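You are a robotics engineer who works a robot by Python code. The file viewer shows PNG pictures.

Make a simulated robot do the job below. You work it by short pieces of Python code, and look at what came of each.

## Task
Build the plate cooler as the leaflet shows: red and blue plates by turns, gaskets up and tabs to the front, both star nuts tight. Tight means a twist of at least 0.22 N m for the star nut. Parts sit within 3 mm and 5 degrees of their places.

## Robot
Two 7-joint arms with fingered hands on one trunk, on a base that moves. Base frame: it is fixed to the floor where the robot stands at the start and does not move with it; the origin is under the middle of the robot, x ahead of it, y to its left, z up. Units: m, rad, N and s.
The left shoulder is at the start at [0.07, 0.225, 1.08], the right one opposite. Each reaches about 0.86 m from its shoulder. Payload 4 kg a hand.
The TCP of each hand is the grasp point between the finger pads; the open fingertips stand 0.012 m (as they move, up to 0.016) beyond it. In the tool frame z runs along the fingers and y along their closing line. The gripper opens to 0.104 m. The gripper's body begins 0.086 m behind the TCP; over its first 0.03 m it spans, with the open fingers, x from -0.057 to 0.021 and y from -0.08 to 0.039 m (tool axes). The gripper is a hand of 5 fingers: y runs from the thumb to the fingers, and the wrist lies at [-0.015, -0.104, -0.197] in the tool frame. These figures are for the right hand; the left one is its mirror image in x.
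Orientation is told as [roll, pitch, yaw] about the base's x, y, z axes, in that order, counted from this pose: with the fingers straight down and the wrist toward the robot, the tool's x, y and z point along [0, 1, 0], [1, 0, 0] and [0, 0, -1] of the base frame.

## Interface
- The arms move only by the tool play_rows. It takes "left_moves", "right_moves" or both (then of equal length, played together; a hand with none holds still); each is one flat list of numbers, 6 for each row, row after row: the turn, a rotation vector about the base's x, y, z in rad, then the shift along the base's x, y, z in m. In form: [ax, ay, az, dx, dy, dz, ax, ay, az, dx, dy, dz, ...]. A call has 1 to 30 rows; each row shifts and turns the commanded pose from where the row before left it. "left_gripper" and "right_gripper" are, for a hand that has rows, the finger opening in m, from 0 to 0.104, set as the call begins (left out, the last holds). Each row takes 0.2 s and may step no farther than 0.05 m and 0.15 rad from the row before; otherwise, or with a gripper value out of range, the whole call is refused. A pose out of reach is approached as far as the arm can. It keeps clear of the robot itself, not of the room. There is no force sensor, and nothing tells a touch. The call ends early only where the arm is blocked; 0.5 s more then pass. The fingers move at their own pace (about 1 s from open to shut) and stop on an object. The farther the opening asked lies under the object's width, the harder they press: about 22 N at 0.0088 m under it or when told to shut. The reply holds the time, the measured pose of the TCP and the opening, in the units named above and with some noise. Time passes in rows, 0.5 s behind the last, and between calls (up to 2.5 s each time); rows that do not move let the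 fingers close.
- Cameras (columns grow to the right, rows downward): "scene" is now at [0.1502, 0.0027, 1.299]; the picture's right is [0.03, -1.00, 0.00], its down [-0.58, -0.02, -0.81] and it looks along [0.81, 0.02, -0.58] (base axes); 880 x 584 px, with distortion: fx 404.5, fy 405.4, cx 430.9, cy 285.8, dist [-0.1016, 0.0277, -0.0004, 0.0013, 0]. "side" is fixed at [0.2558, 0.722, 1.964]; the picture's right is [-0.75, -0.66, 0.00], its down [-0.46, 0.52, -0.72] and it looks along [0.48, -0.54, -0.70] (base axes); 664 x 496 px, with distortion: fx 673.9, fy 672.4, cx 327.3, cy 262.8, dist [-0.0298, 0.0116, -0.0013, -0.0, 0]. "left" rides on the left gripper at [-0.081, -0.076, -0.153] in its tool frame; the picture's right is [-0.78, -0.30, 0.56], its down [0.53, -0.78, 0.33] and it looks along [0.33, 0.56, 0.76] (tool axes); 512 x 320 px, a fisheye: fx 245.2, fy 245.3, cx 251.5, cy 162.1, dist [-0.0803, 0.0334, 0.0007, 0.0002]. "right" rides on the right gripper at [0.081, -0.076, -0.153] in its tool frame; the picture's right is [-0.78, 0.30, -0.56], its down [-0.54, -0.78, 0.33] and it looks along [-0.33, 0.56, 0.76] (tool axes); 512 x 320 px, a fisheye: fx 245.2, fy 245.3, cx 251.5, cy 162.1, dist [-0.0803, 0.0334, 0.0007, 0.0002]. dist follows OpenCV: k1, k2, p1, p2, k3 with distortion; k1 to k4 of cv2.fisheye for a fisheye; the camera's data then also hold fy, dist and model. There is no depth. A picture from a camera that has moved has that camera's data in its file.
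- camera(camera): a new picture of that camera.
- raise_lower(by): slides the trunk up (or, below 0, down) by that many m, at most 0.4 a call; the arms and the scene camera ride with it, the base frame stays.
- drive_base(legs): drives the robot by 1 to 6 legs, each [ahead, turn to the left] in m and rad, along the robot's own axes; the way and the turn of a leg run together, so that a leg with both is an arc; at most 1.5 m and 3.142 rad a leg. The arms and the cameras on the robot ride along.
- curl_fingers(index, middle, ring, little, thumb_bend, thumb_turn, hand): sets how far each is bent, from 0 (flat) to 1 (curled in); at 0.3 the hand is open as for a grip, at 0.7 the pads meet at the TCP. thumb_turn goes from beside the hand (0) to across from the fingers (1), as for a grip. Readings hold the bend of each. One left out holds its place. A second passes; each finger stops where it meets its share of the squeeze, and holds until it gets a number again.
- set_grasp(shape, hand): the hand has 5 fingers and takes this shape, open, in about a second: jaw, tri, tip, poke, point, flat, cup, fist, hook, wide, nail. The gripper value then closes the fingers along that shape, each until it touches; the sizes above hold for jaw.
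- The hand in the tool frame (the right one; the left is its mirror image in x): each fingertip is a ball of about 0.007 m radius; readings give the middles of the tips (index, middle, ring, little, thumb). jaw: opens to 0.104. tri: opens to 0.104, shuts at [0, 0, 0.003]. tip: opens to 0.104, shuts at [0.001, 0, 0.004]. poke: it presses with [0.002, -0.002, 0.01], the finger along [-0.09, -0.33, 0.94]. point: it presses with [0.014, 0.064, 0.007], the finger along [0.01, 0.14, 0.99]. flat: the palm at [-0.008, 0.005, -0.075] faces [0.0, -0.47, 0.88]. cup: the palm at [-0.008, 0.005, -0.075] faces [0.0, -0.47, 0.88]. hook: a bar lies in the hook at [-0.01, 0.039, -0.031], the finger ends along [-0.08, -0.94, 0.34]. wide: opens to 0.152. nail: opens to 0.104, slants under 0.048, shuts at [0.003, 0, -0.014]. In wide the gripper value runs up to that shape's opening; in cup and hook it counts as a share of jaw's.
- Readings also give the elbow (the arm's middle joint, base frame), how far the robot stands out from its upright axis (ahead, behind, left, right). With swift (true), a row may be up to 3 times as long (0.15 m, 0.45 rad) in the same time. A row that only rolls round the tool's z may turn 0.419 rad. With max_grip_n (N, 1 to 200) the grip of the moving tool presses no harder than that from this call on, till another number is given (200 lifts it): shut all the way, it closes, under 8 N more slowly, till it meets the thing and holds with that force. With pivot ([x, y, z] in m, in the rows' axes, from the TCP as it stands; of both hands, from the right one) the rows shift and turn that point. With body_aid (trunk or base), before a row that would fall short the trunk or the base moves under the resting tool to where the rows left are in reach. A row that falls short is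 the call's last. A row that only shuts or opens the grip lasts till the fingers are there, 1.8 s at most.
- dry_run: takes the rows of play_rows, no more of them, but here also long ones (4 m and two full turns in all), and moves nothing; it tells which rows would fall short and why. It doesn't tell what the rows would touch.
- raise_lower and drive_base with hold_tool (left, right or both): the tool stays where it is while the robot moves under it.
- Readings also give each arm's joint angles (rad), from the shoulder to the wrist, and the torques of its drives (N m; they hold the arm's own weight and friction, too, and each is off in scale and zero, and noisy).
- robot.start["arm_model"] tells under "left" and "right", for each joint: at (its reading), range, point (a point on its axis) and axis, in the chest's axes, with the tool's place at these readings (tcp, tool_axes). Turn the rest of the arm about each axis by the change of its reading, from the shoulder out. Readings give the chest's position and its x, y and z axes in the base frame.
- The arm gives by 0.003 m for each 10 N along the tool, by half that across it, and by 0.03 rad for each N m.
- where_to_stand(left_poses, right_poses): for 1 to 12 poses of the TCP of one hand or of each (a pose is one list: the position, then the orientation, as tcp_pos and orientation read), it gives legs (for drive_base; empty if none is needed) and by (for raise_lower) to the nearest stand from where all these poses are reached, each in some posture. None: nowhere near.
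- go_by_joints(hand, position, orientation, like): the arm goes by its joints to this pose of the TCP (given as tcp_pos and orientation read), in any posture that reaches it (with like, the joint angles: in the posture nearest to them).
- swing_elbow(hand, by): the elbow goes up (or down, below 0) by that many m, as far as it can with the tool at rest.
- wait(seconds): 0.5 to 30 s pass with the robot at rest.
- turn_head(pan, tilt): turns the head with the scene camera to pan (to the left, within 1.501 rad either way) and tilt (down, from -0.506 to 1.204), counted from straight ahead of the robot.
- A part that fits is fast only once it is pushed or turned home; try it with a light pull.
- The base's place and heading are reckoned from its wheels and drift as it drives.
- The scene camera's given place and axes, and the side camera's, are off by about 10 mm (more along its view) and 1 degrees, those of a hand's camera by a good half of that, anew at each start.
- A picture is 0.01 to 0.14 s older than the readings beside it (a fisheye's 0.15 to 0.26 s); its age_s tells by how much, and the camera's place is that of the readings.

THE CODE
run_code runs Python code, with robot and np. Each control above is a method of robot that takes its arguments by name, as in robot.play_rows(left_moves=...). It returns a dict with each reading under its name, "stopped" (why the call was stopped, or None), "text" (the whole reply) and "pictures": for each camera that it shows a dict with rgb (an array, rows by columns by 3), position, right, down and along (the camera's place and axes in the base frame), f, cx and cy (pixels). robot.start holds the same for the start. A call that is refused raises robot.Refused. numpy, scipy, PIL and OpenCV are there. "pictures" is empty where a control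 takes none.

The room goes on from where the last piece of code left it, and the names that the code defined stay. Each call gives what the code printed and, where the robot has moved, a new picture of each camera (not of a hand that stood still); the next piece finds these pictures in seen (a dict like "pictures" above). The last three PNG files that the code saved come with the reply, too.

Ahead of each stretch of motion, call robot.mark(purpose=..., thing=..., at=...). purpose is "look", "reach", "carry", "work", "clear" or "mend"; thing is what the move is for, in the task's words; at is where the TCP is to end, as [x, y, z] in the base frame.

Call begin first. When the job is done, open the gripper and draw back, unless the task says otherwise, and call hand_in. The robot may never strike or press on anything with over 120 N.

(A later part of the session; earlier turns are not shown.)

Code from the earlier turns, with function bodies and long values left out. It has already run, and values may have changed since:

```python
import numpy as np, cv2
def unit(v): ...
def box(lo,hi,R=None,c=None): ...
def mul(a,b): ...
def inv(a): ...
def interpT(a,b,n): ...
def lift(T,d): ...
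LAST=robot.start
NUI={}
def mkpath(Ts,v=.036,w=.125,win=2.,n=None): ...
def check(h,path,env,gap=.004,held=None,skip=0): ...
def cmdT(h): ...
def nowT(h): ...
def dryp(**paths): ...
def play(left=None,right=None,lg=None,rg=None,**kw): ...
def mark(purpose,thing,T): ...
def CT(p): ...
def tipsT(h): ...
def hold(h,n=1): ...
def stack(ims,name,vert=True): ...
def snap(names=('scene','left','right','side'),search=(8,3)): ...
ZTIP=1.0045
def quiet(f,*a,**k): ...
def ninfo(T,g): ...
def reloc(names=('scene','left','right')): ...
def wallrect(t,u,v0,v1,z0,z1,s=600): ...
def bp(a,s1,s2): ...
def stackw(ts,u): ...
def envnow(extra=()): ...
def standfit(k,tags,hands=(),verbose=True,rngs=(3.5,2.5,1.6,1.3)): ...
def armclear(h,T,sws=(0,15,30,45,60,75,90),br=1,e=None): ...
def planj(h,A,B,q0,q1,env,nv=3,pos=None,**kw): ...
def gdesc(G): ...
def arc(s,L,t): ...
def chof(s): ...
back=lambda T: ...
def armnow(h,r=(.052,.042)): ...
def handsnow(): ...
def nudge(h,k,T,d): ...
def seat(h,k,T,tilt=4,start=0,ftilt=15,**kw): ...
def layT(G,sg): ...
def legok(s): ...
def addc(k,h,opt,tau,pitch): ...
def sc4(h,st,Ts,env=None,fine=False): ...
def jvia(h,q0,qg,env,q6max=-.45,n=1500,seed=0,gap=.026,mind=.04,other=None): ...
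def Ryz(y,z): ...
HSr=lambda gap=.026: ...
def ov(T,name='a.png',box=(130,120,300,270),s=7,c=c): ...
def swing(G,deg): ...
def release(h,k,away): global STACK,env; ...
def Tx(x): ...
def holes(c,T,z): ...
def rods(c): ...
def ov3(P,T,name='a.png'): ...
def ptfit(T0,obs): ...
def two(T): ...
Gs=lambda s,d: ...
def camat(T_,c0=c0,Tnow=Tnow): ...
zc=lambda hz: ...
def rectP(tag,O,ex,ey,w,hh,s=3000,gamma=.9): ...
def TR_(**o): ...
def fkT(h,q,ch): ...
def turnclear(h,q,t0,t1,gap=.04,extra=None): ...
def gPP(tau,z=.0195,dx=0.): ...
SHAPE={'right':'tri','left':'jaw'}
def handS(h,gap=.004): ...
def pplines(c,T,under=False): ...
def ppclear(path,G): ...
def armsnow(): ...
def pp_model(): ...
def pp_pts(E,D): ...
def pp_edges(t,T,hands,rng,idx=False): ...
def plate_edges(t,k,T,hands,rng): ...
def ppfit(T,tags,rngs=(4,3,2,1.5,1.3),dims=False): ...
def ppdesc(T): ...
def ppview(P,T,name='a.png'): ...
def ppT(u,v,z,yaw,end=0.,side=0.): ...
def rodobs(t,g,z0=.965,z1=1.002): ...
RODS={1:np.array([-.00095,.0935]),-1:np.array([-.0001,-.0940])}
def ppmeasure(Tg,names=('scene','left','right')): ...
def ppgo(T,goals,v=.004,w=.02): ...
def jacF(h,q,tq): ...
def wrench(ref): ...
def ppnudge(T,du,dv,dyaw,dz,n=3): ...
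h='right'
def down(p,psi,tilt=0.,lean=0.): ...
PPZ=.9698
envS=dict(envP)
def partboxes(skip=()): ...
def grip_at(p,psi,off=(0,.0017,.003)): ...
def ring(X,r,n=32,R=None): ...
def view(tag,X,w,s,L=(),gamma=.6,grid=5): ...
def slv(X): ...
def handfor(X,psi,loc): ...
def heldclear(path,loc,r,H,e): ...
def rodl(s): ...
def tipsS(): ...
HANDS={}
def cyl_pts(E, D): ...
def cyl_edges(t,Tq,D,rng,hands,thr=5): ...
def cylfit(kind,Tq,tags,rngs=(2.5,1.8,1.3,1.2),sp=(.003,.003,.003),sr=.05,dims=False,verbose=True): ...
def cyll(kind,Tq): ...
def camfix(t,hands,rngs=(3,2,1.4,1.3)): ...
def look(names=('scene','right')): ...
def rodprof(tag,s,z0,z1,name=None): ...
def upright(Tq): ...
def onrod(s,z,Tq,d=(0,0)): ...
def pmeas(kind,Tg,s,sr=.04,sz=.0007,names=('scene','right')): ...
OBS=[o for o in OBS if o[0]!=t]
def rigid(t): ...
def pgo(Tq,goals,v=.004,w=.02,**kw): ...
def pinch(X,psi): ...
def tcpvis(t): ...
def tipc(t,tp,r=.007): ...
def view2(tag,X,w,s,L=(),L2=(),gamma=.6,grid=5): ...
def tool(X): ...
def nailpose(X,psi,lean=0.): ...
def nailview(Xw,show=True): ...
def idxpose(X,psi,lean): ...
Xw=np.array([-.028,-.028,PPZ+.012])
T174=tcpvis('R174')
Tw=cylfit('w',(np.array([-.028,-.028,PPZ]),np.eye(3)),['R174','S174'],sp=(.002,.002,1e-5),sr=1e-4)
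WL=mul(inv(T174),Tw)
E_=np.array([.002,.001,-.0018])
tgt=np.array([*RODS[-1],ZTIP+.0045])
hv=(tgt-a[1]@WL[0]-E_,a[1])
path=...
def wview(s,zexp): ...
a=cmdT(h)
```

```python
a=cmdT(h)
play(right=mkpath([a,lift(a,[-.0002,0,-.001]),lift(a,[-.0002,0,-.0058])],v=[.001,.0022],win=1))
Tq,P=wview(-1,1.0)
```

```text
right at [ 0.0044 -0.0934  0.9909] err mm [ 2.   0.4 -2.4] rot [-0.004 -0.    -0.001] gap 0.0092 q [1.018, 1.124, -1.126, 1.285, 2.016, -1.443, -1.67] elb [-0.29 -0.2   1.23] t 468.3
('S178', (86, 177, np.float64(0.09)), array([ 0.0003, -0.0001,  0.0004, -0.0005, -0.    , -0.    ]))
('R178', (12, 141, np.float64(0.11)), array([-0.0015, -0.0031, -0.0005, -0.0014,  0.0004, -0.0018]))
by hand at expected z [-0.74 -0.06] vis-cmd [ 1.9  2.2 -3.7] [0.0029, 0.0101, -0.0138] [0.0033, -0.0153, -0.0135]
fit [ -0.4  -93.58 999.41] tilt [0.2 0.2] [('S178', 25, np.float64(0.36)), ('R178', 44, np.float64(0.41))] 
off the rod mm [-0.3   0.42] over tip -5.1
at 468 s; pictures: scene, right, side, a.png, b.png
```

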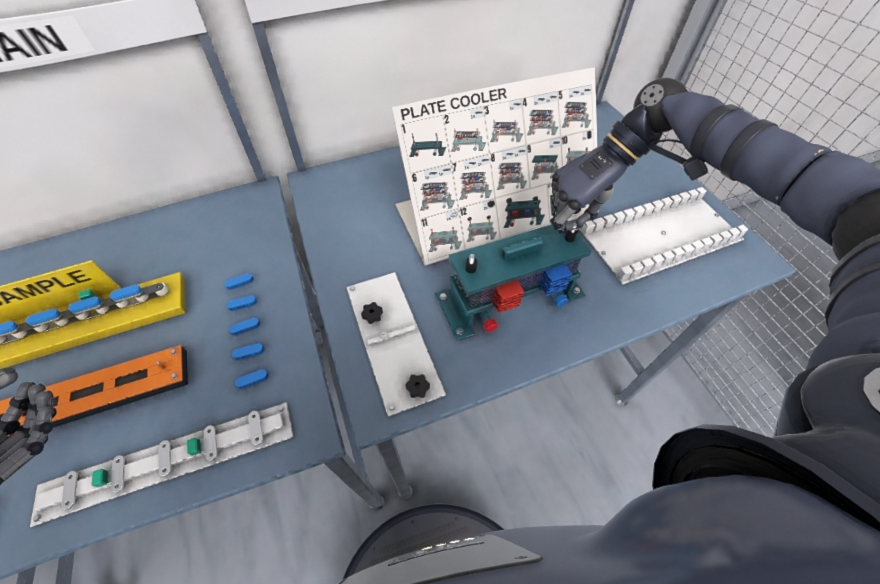

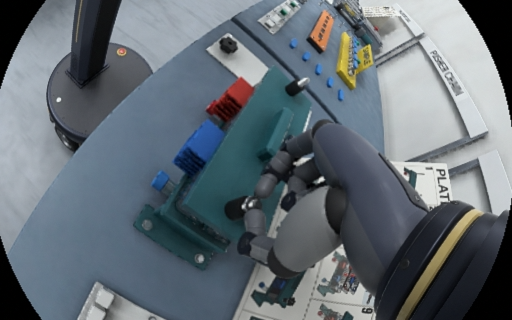

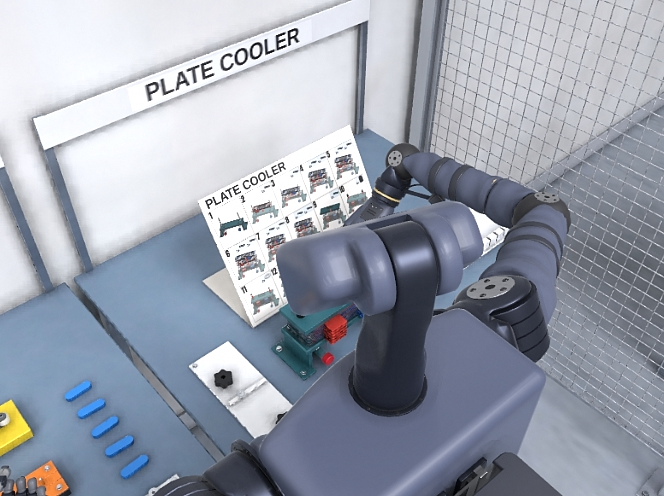

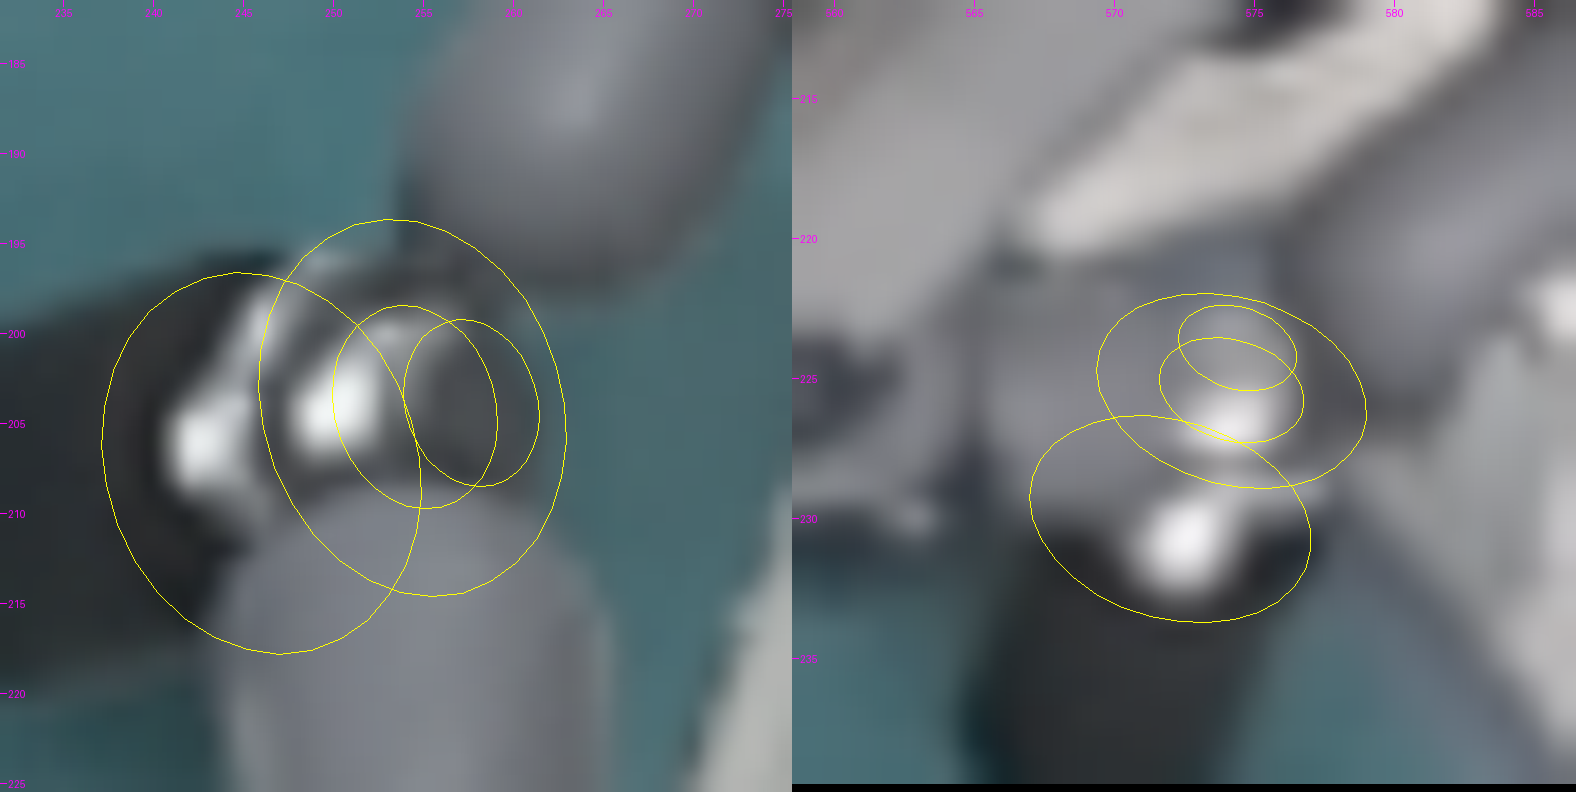

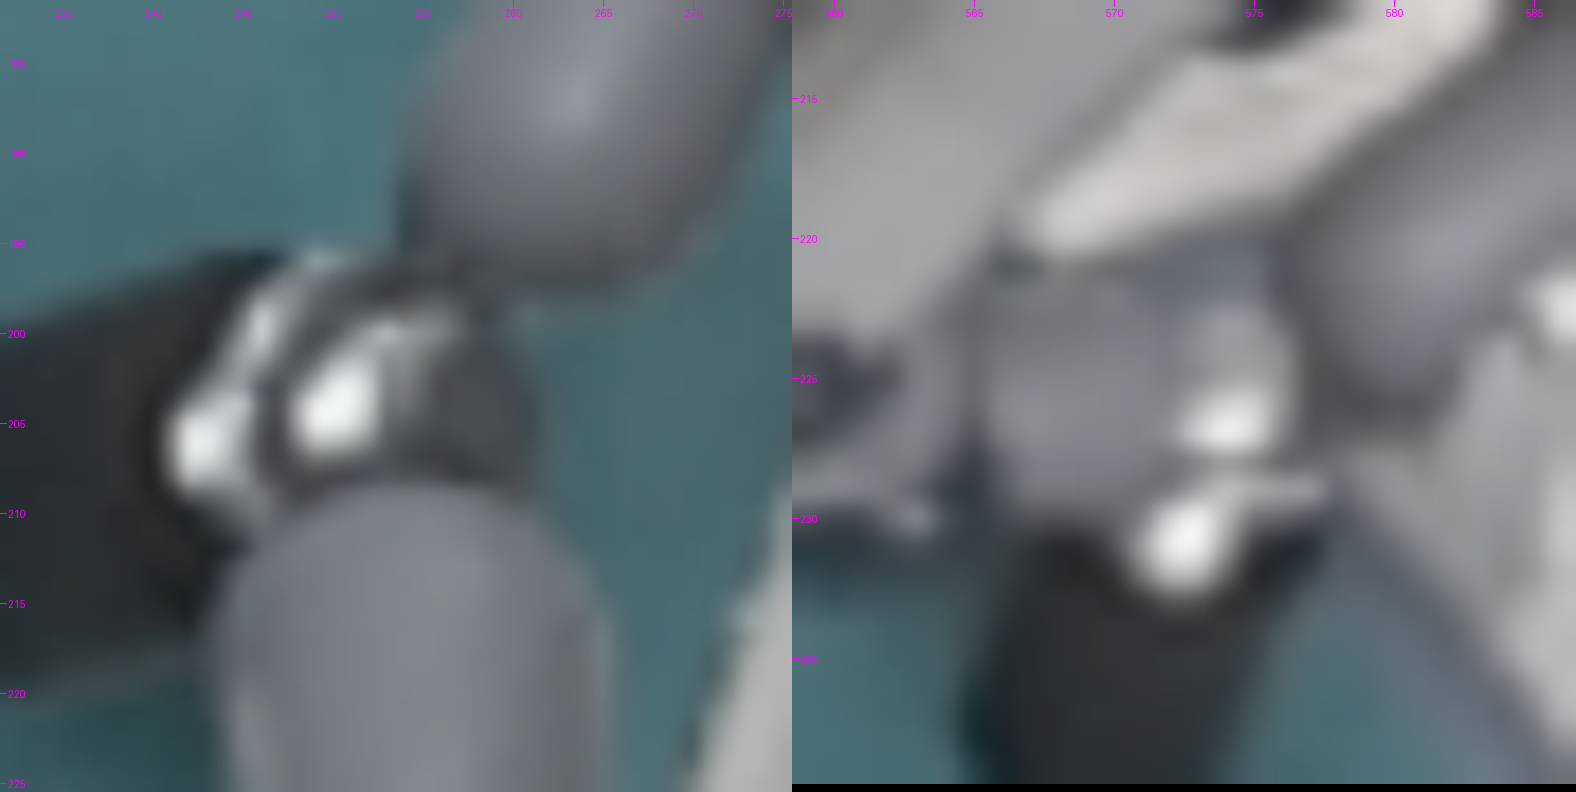

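```python
a=cmdT(h);mark('clear','washer',lift(a,[0,0,.03]))
play(right=hold(h,1),rg=.026)
P=look();X=np.array([*RODS[-1],PPZ+.02]);Tw=(X,np.eye(3));L=cyll('w',Tw)
stack([view(P['right'],X,22,18,L,.7),view(P['scene'],X,14,28,L,.7)],'a.png',False);stack([view(P['right'],X,22,18,[],.7),view(P['scene'],X,14,28,[],.7)],'b.png',False)
```

```text
right at [ 0.0043 -0.0936  0.991 ] err mm [ 1.9  0.2 -2.3] rot [-0.004 -0.    -0.001] gap 0.0261 q [1.018, 1.126, -1.126, 1.286, 2.016, -1.443, -1.669] elb [-0.29 -0.2   1.23] t 469.6
('S179', (84, 178, np.float64(0.11)), array([ 0.0004,  0.0004,  0.0006, -0.0004, -0.0001,  0.0004]))
('R179', (12, 140, np.float64(0.12)), array([-0.0017, -0.0029, -0.    , -0.001 ,  0.0006, -0.0022]))
at 470 s; pictures: scene, right, side, a.png, b.png
```

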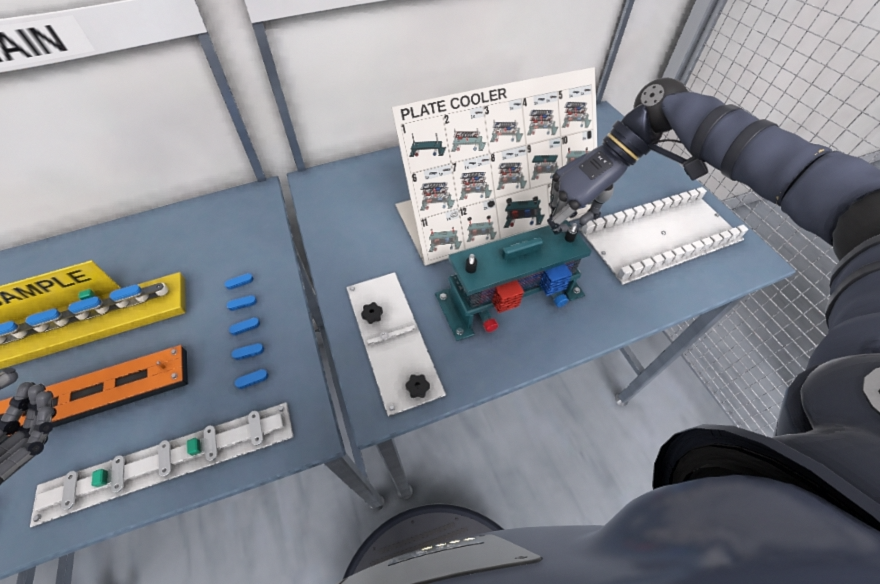

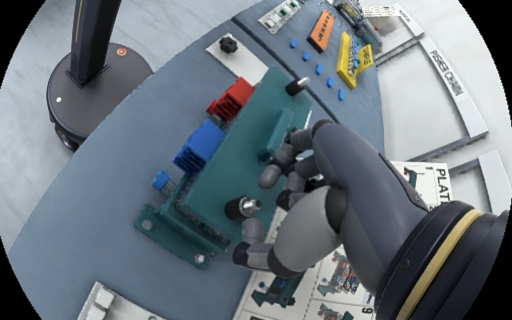

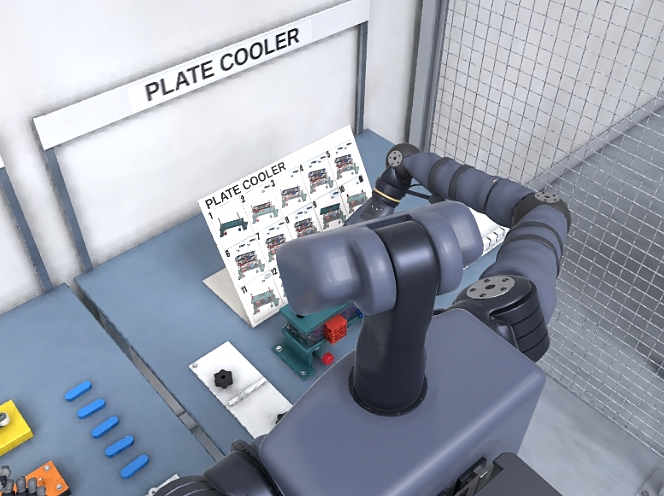

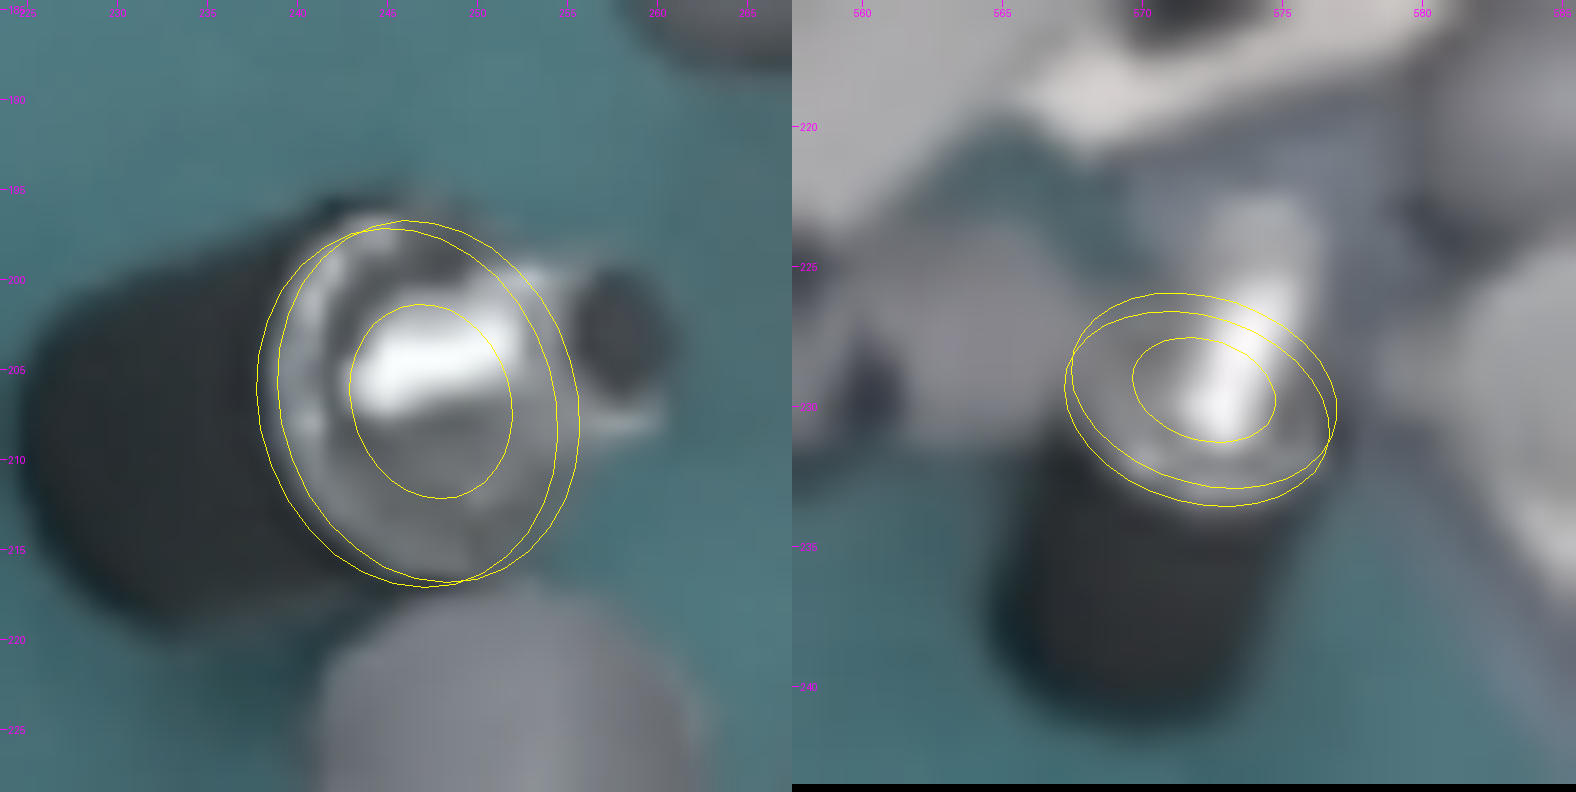

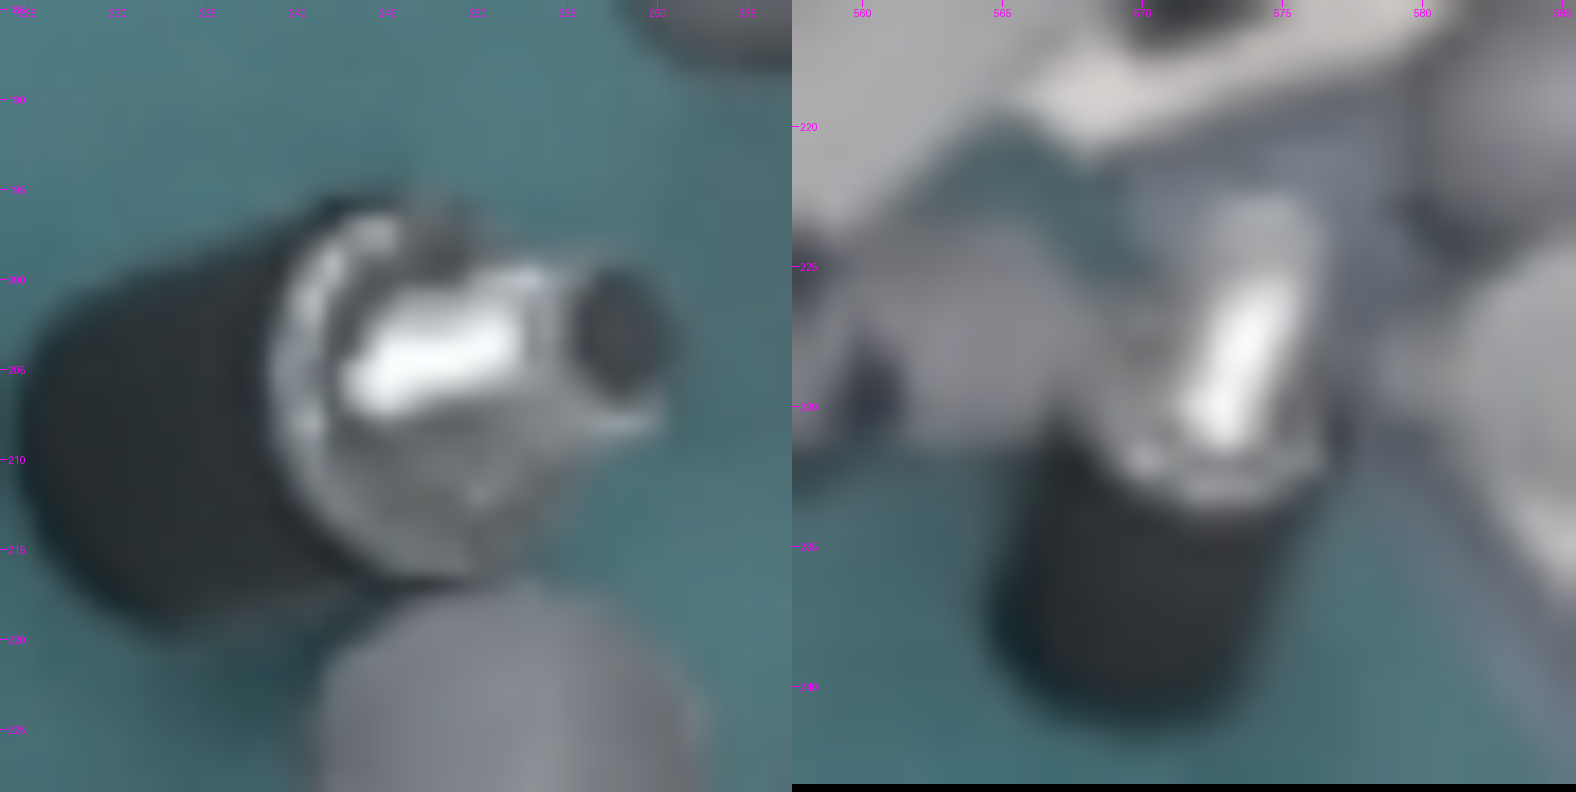

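```python
_handS_tri=handS
def handS(h_,gap=.004):
    if SHAPE[h_]!='nail': return _handS_tri(h_,gap)
    s=_handS_tri(h_,gap).copy();g=gap/2+.007
    s[0:5]=[(.002,g,-.0144,.007),(.002,g+.0165,-.0186,.0085),(.004,g*.6+.033,-.04,.01),(.007,g*.3+.033,-.057,.01),(.009,.027,-.074,.012)]
    s[5:10]=[(-.009,-.004,-.047,.007),(-.008,.003,-.031,.0085),(-.008,.024,-.035,.01),(-.009,.029,-.055,.01),(-.009,.027,-.074,.012)]
    s[20:25]=[(.002,-g,-.0144,.008),(.003,-g-.022,-.020,.0105),(.003,-g*.8-.026,-.036,.012),(.003,-g*.55-.03,-.052,.016),(.004,-g*.25-.028,-.07,.018)]
    return s
envS['wshR']=box([RODS[-1][0]-.008,RODS[-1][1]-.008,PPZ+.02],[RODS[-1][0]+.008,RODS[-1][1]+.008,PPZ+.0216])
W1b=np.array([-.0055,.2517,.857])
e=dict(envS,**partboxes(['w1']))
for psi in(80,85,90,95,100,-90):
    g=nailpose(W1b+[0,0,.007],psi,0);print(psi,armclear(h,g,(30,45,60,75,90),e=envS),check(h,[lift(g,[0,0,.1]),g],{k:v for k,v in e.items() if k not in('rib','tray','table')},.026)[0])
```

```text
80 [(30, 0.019, 'rodL', 0.66), (45, 0.017, 'rodL', 0.8), (60, 0.016, 'rodL', 0.92), (75, 0.018, 'rodL', 0.97), (90, 0.019, 'rodL', 0.95)] (np.float64(0.0061), 'nF', 1)
85 [(30, 0.013, 'rodL', 0.62), (45, 0.011, 'rodL', 0.78), (60, 0.012, 'rodL', 0.9), (75, 0.014, 'rodL', 0.97), (90, 0.019, 'rodL', 0.95)] (np.float64(0.0061), 'nF', 1)
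90 [(30, 0.009, 'rodL', 0.58), (45, 0.007, 'rodL', 0.73), (60, 0.008, 'rodL', 0.88), (75, 0.012, 'rodL', 0.95), (90, 0.017, 'rodL', 0.95)] (np.float64(0.0061), 'nF', 1)
95 [(30, 0.006, 'rodL', 0.53), (45, 0.005, 'rodL', 0.69), (60, 0.006, 'rodL', 0.86), (75, 0.011, 'rodL', 0.93), (90, 0.017, 'rodL', 0.95)] (np.float64(0.0061), 'nF', 1)
100 [(30, 0.006, 'rodL', 0.49), (45, 0.005, 'rodL', 0.64), (60, 0.006, 'rodL', 0.81), (75, 0.011, 'rodL', 0.91), (90, 0.017, 'rodL', 0.93)] (np.float64(0.0061), 'nF', 1)
-90 [(30, 0.097, 'nbr', -0.12), (45, 0.097, 'nbr', -0.13), (60, 0.09, 'ppl', -0.09), (75, 0.093, 'ppl', -0.01), (90, 0.097, 'nbr', 0.11)] (np.float64(0.0226), 'nF', 1)
at 470 s; pictures: none, as the robot has not moved
```

```python
gW=nailpose(W1b+[0,0,.007],83,-3);hov=lift(gW,np.array([0,0,.016])-[.0015,.001,-.002]);a=cmdT(h);I=interpT(a,gW,10)
path=mkpath([a,lift(a,[0,0,.03]),(np.array([-.015,.0,1.035]),I[3][1]),(np.array([-.02,.15,1.03]),I[7][1]),(np.array([-.008,.245,.975]),gW[1]),lift(hov,[0,0,.02]),hov],v=[.016,.036,.036,.036,.03,.01],win=2)
e=dict(envS,**partboxes())
print(len(path),check(h,path,e,.024),check(h,path,e,.024,skip=4),dryp(right=path+[gW]))
print(min([armclear(h,x,(60,),e=envS)[0] for x in path],key=lambda x:x[1]))
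mark('reach','washer',gW)
play(right=path)
P=quiet(snap,('scene','right','side'));t=P['right'];print(NUI[t],len([o for o in OBS if o[0]==t]));rigid(t);Tv=nowT(h)
tp=tipsT(h);print(tp[[0,4]]);Wt=W1b+[0,0,.0016]
stack([view2(t,Wt,40,11,[ring(Wt,.008),ring(Wt,.0043)],tipc(t,tp[[0,4]]),1.1),view2(P['scene'],Wt,22,20,[ring(Wt,.008)],tipc(P['scene'],tp[[0,4]]),1.1)],'a.png',False)
stack([view2(t,Wt,40,11,gamma=1.1),view2(P['side'],Wt,22,20,[ring(Wt,.008)],tipc(P['side'],tp[[0,4]]),1.1)],'b.png',False)
```

```text
20 ((np.float64(0.0078), 'rodR', 1), (9, None, 0)) ((np.float64(0.017), 'rib', 19), (9, None, 0)) every row is in reach
(60, 0.031, 'rodL', 0.9)
right at [-0.0026  0.25    0.8663] err mm [ 1.6 -0.4 -1.4] rot [-0.006  0.003  0.001] gap 0.0257 q [0.887, 0.611, -1.37, 1.595, 1.367, -0.817, -0.693] elb [-0.2  -0.09  1.13] t 473.9
[ 0.0013  0.0026  0.0001 -0.0014 -0.0004  0.0004] 3
[[-0.0031  0.2705  0.8799]
 [-0.0088  0.2304  0.8815]]
at 474 s; pictures: scene, right, side, a.png, b.png
```

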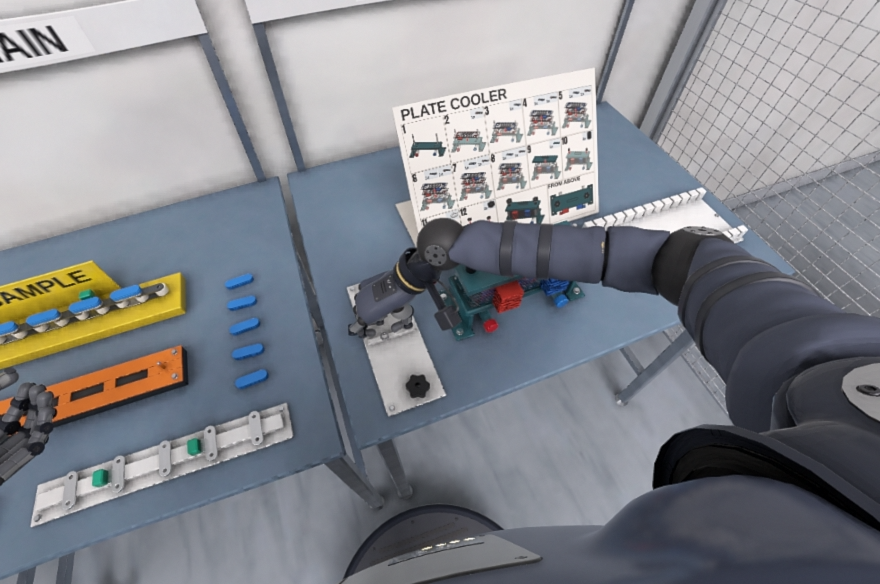

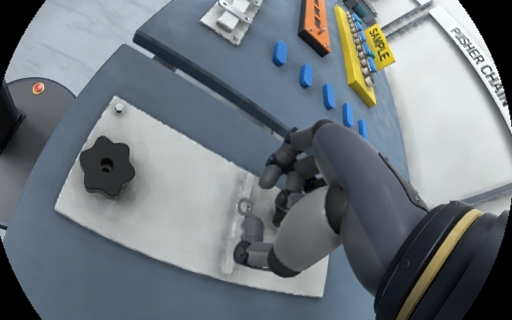

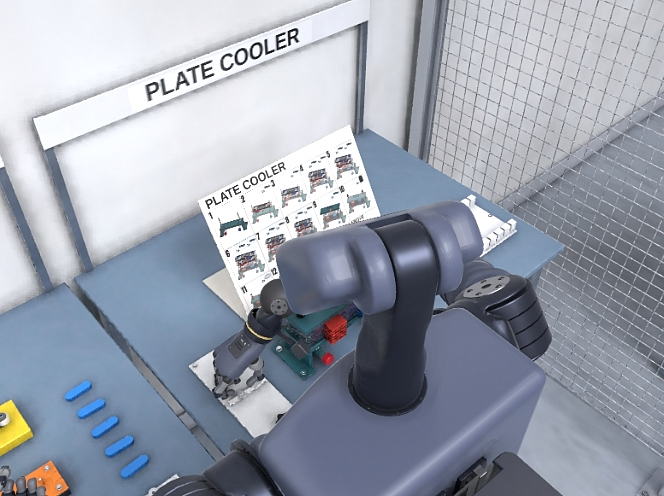

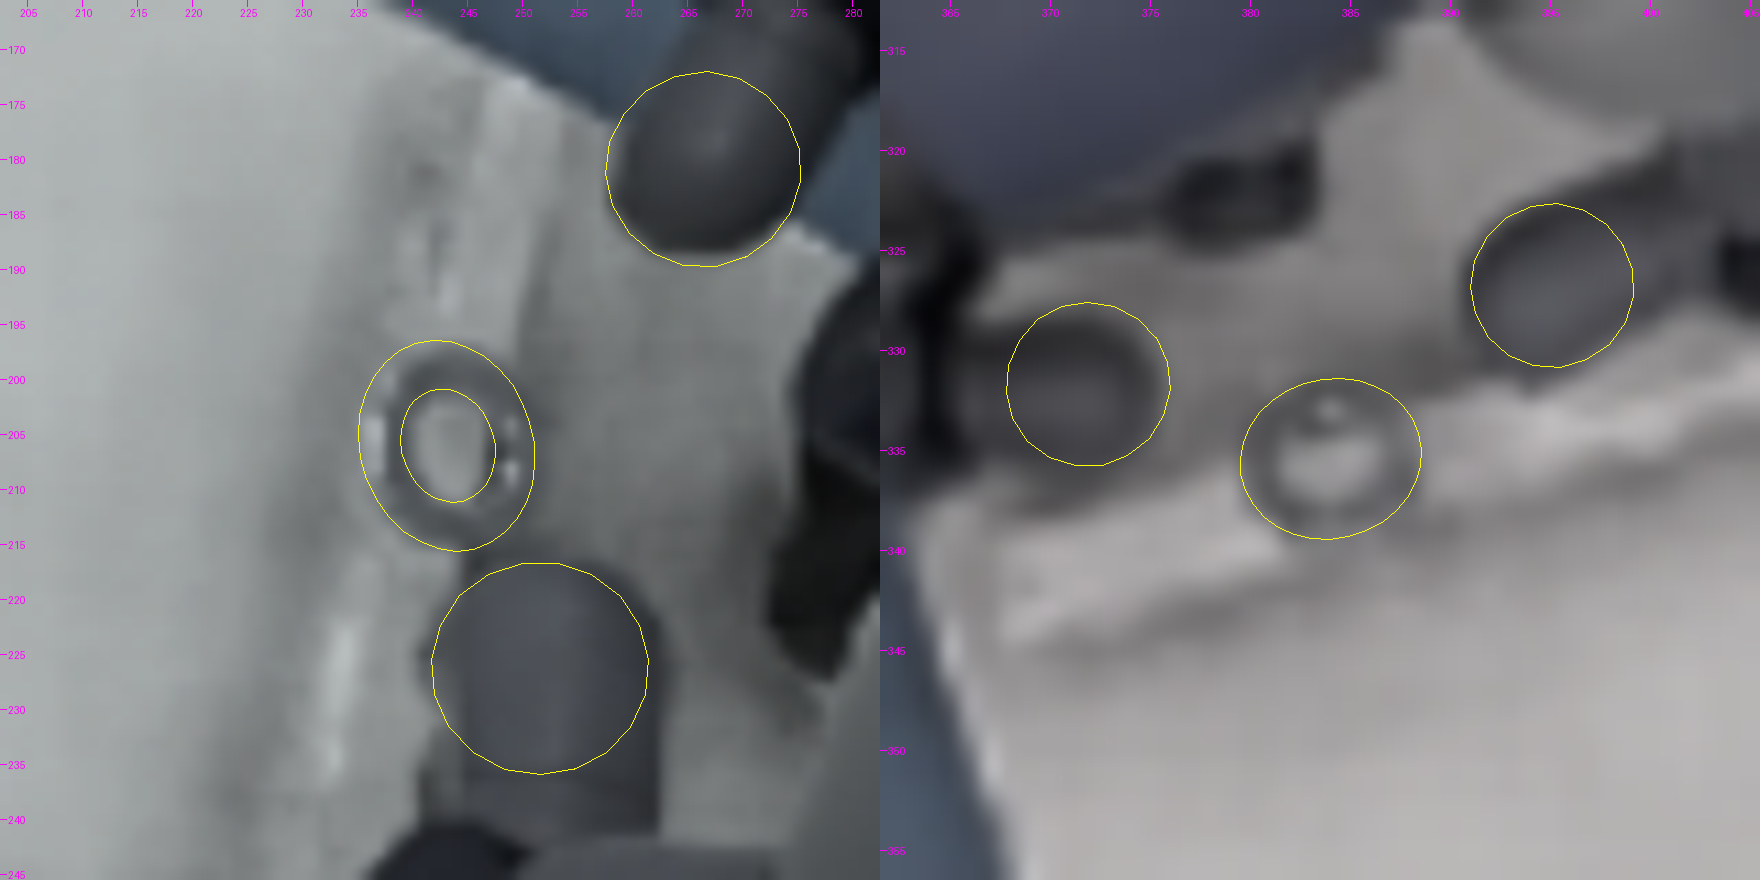

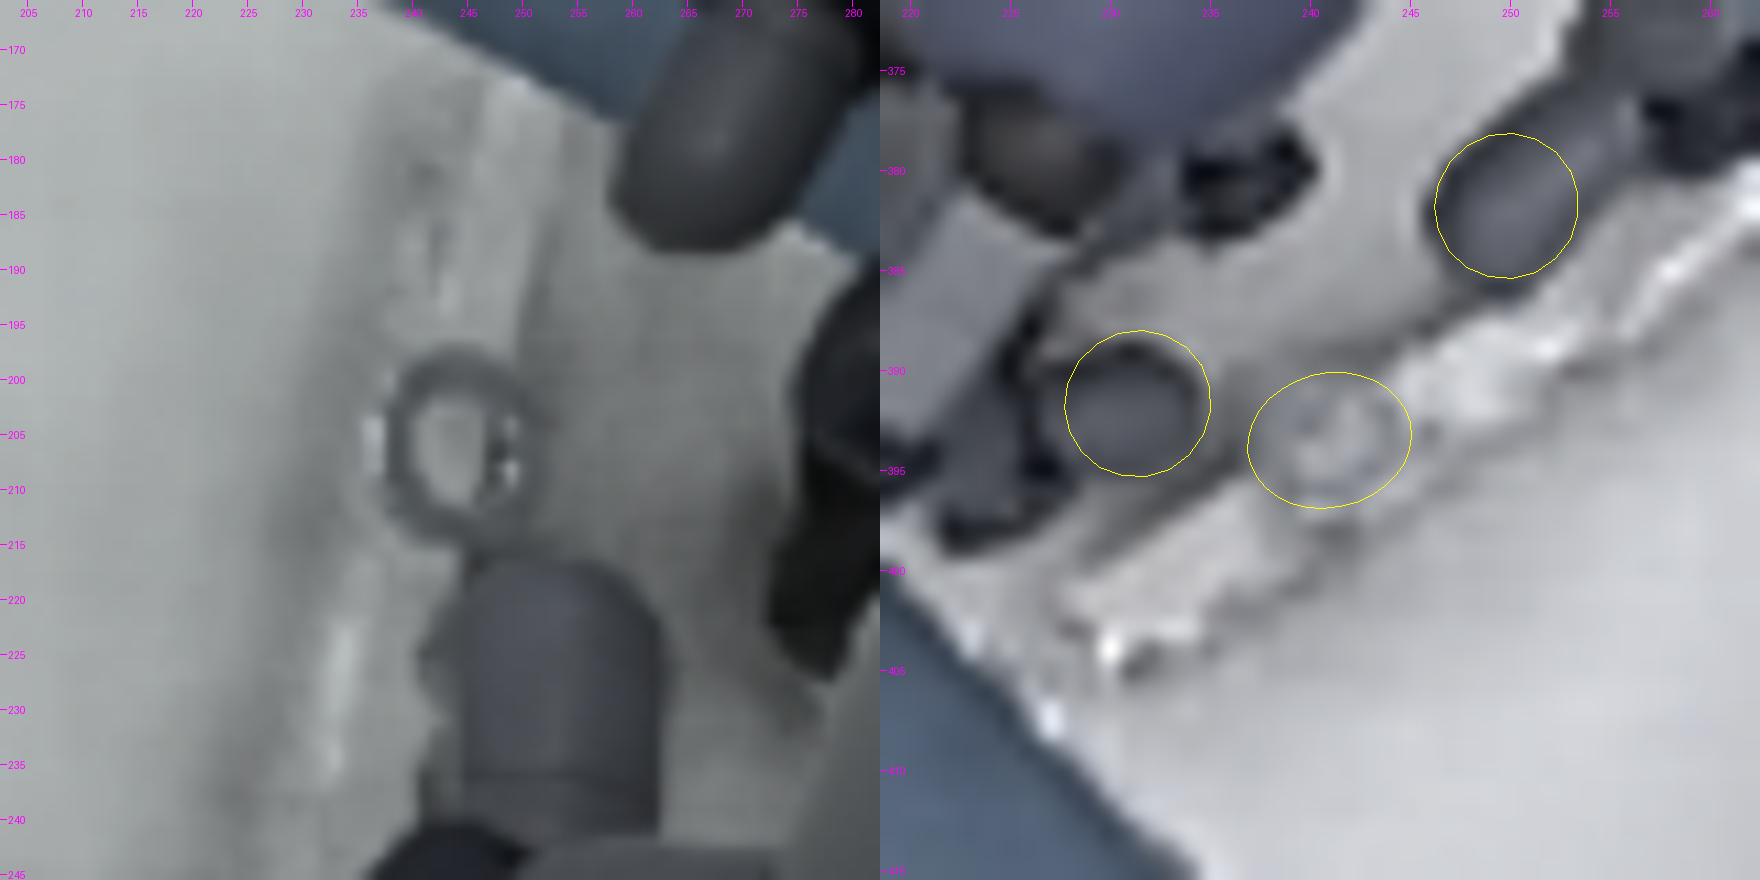

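```python
a=cmdT(h);TREF=list(LAST['right_joint torques']);g=lift(a,[.001,.0009,-.018])
mark('reach','washer',g)
play(right=mkpath([a,lift(a,[.001,.0009,-.011]),g],v=[.007,.0028],win=1));print(wrench(TREF))
def ribview():
    P=quiet(snap,('scene','right','side'));t=P['right'];rigid(t);tp=tipsT(h);print(tp[[0,4]],LAST['right_fingertips'][0],LAST['right_fingertips'][4])
    stack([view2(t,Wt,40,11,[ring(Wt,.008),ring(Wt,.0043)],tipc(t,tp[[0,4]]),1.),view2(P['scene'],Wt,22,20,[ring(Wt,.008)],tipc(P['scene'],tp[[0,4]]),1.)],'a.png',False)
    stack([view2(t,Wt,40,11,gamma=1.),view2(P['side'],Wt,22,20,[ring(Wt,.008)],tipc(P['side'],tp[[0,4]]),1.)],'b.png',False);return P
P=ribview()
```

```text
right at [-0.0009  0.2528  0.85  ] err mm [2.2 1.6 0.3] rot [-0.003 -0.     0.003] gap 0.0269 q [0.864, 0.588, -1.372, 1.545, 1.372, -0.794, -0.733] elb [-0.2  -0.08  1.13] t 475.5
[ 0.42 -0.02 -4.14 -0.24  0.2   0.2 ]
[[-0.0014  0.2738  0.865 ]
 [-0.0058  0.2326  0.8645]] [0.0022, 0.0207, -0.0152] [0.0017, -0.0207, -0.0145]
at 475 s; pictures: scene, right, side, a.png, b.png
```

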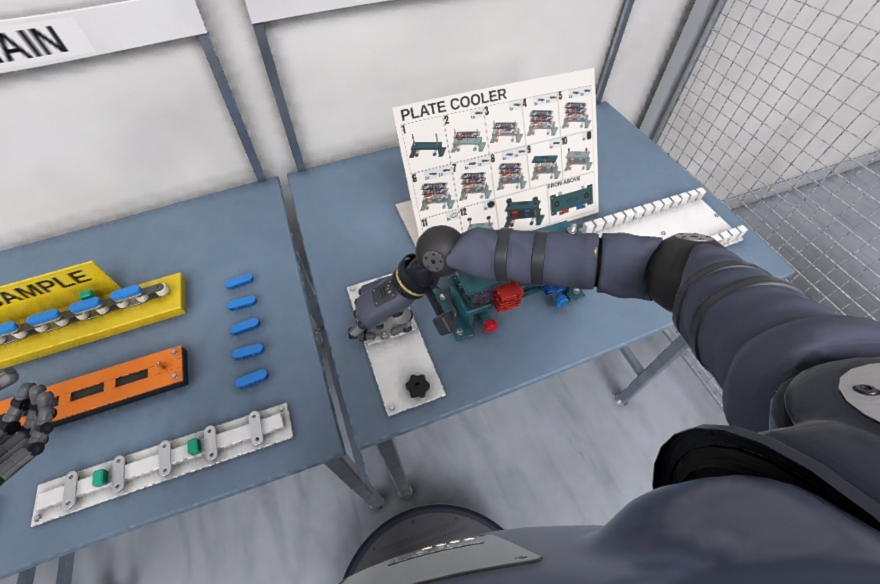

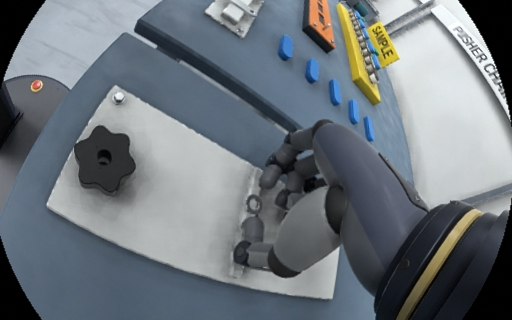

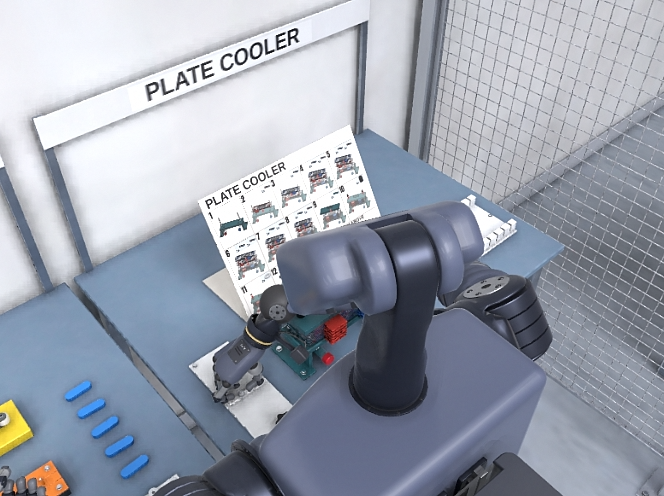

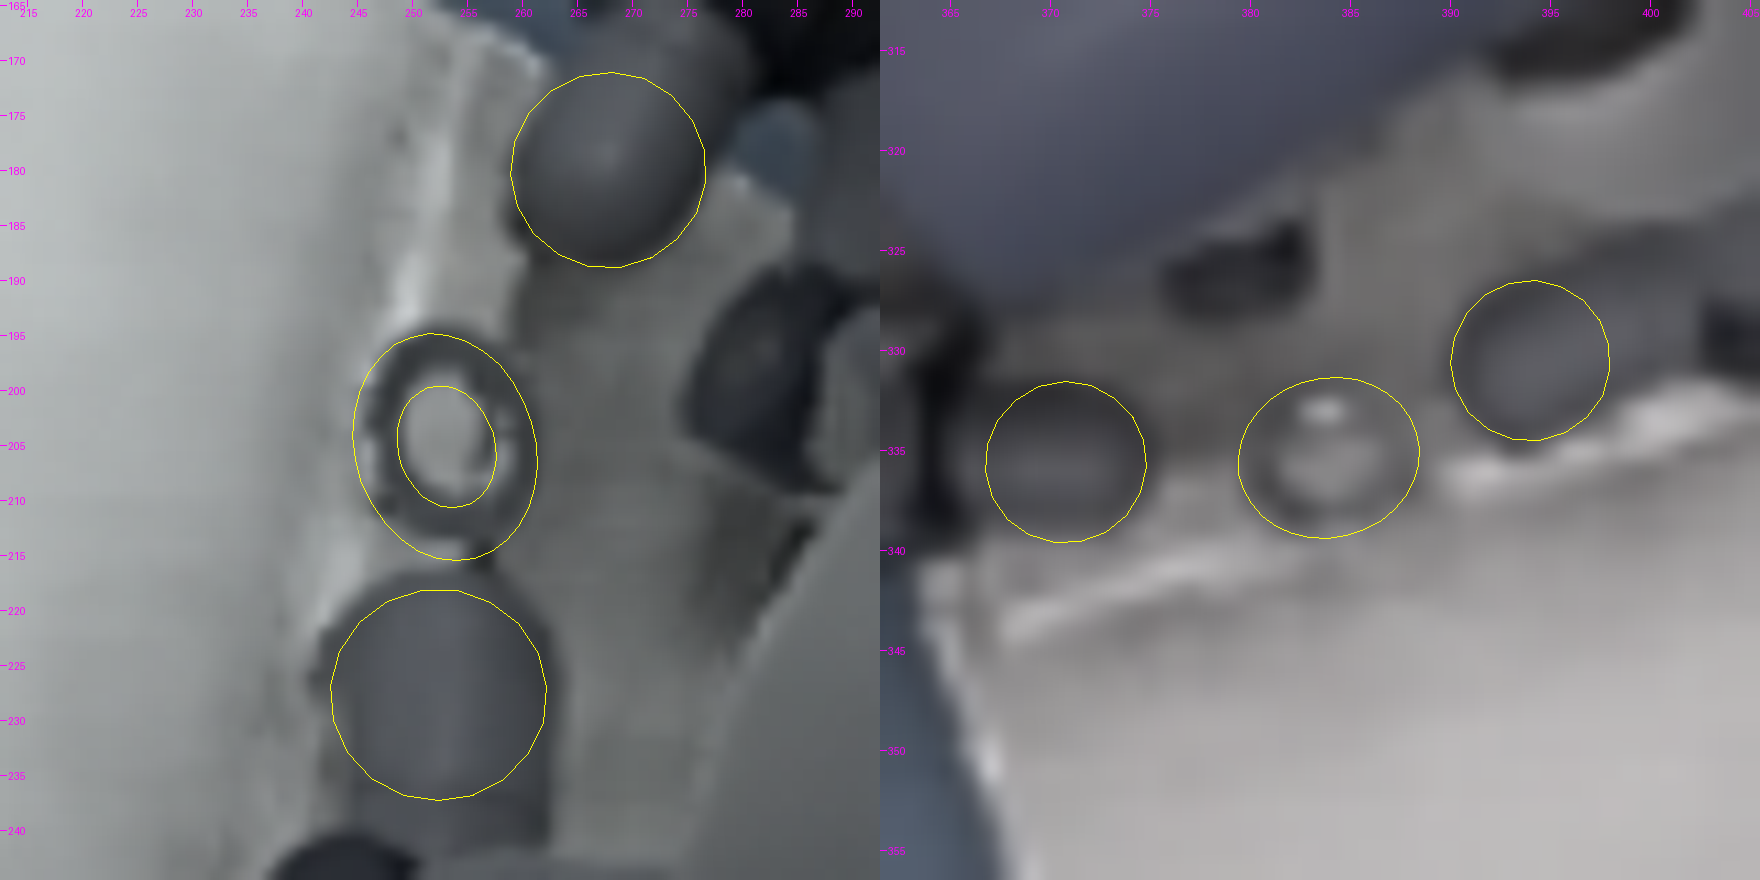

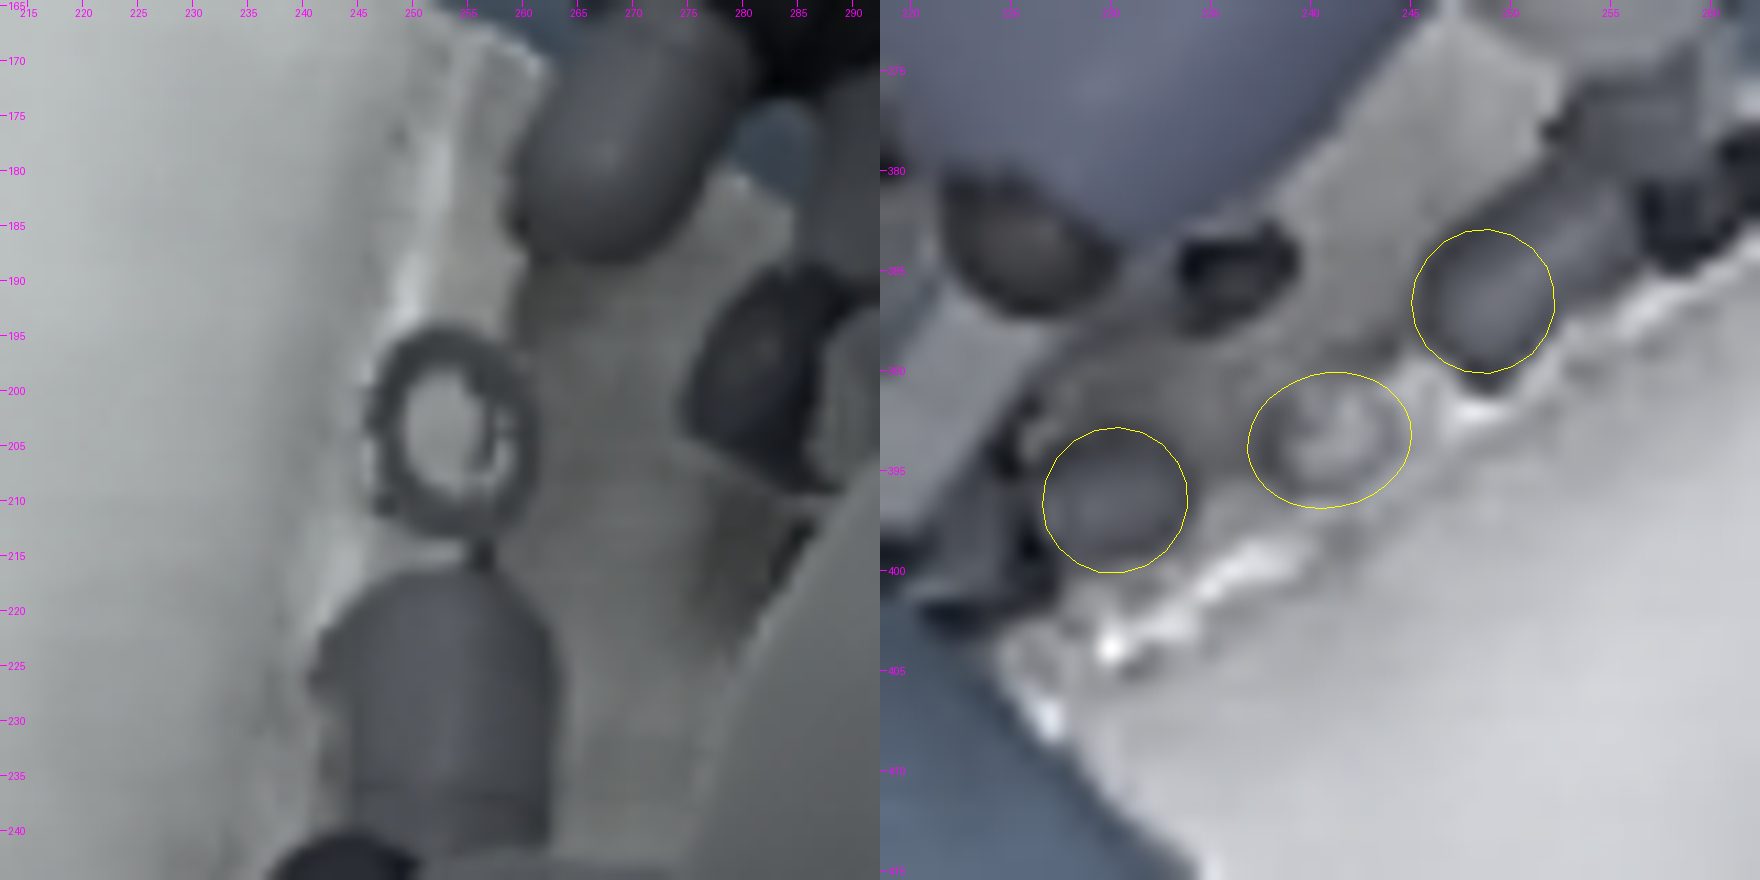

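```python
play(right=hold(h,1),rg=0.,max_grip_n=5);print(wrench(TREF),LAST['right_fingertips'])
assert .007<LAST['right_finger_gap']<.013
a=cmdT(h);mark('carry','washer',nailpose([*RODS[1],1.007],90,-3))
play(right=[a,lift(a,[0,0,.007]),lift(a,[0,0,.014]),lift(a,[0,0,.021])])
P=ribview()
```

```text
right at [-0.0009  0.2533  0.8504] err mm [2.3 2.1 0.7] rot [-0.002  0.003  0.004] gap 0.0175 q [0.864, 0.588, -1.372, 1.545, 1.374, -0.796, -0.733] elb [-0.2  -0.08  1.13] t 476.2
[ 3.8   0.86 -6.75 -0.15  0.93  0.6 ] [[0.0034, 0.0141, -0.0146], [-0.0092, -0.0042, -0.047], [-0.0252, -0.0069, -0.0547], [-0.0359, -0.0082, -0.0617], [0.0026, -0.0165, -0.015]]
Traceback (most recent call last):
  File "code322", line 2, in <module>
    assert .007<LAST['right_finger_gap']<.013
           ^^^^^^^^^^^^^^^^^^^^^^^^^^^^^^^^^^
AssertionError
at 476 s; pictures: scene, right, side
```

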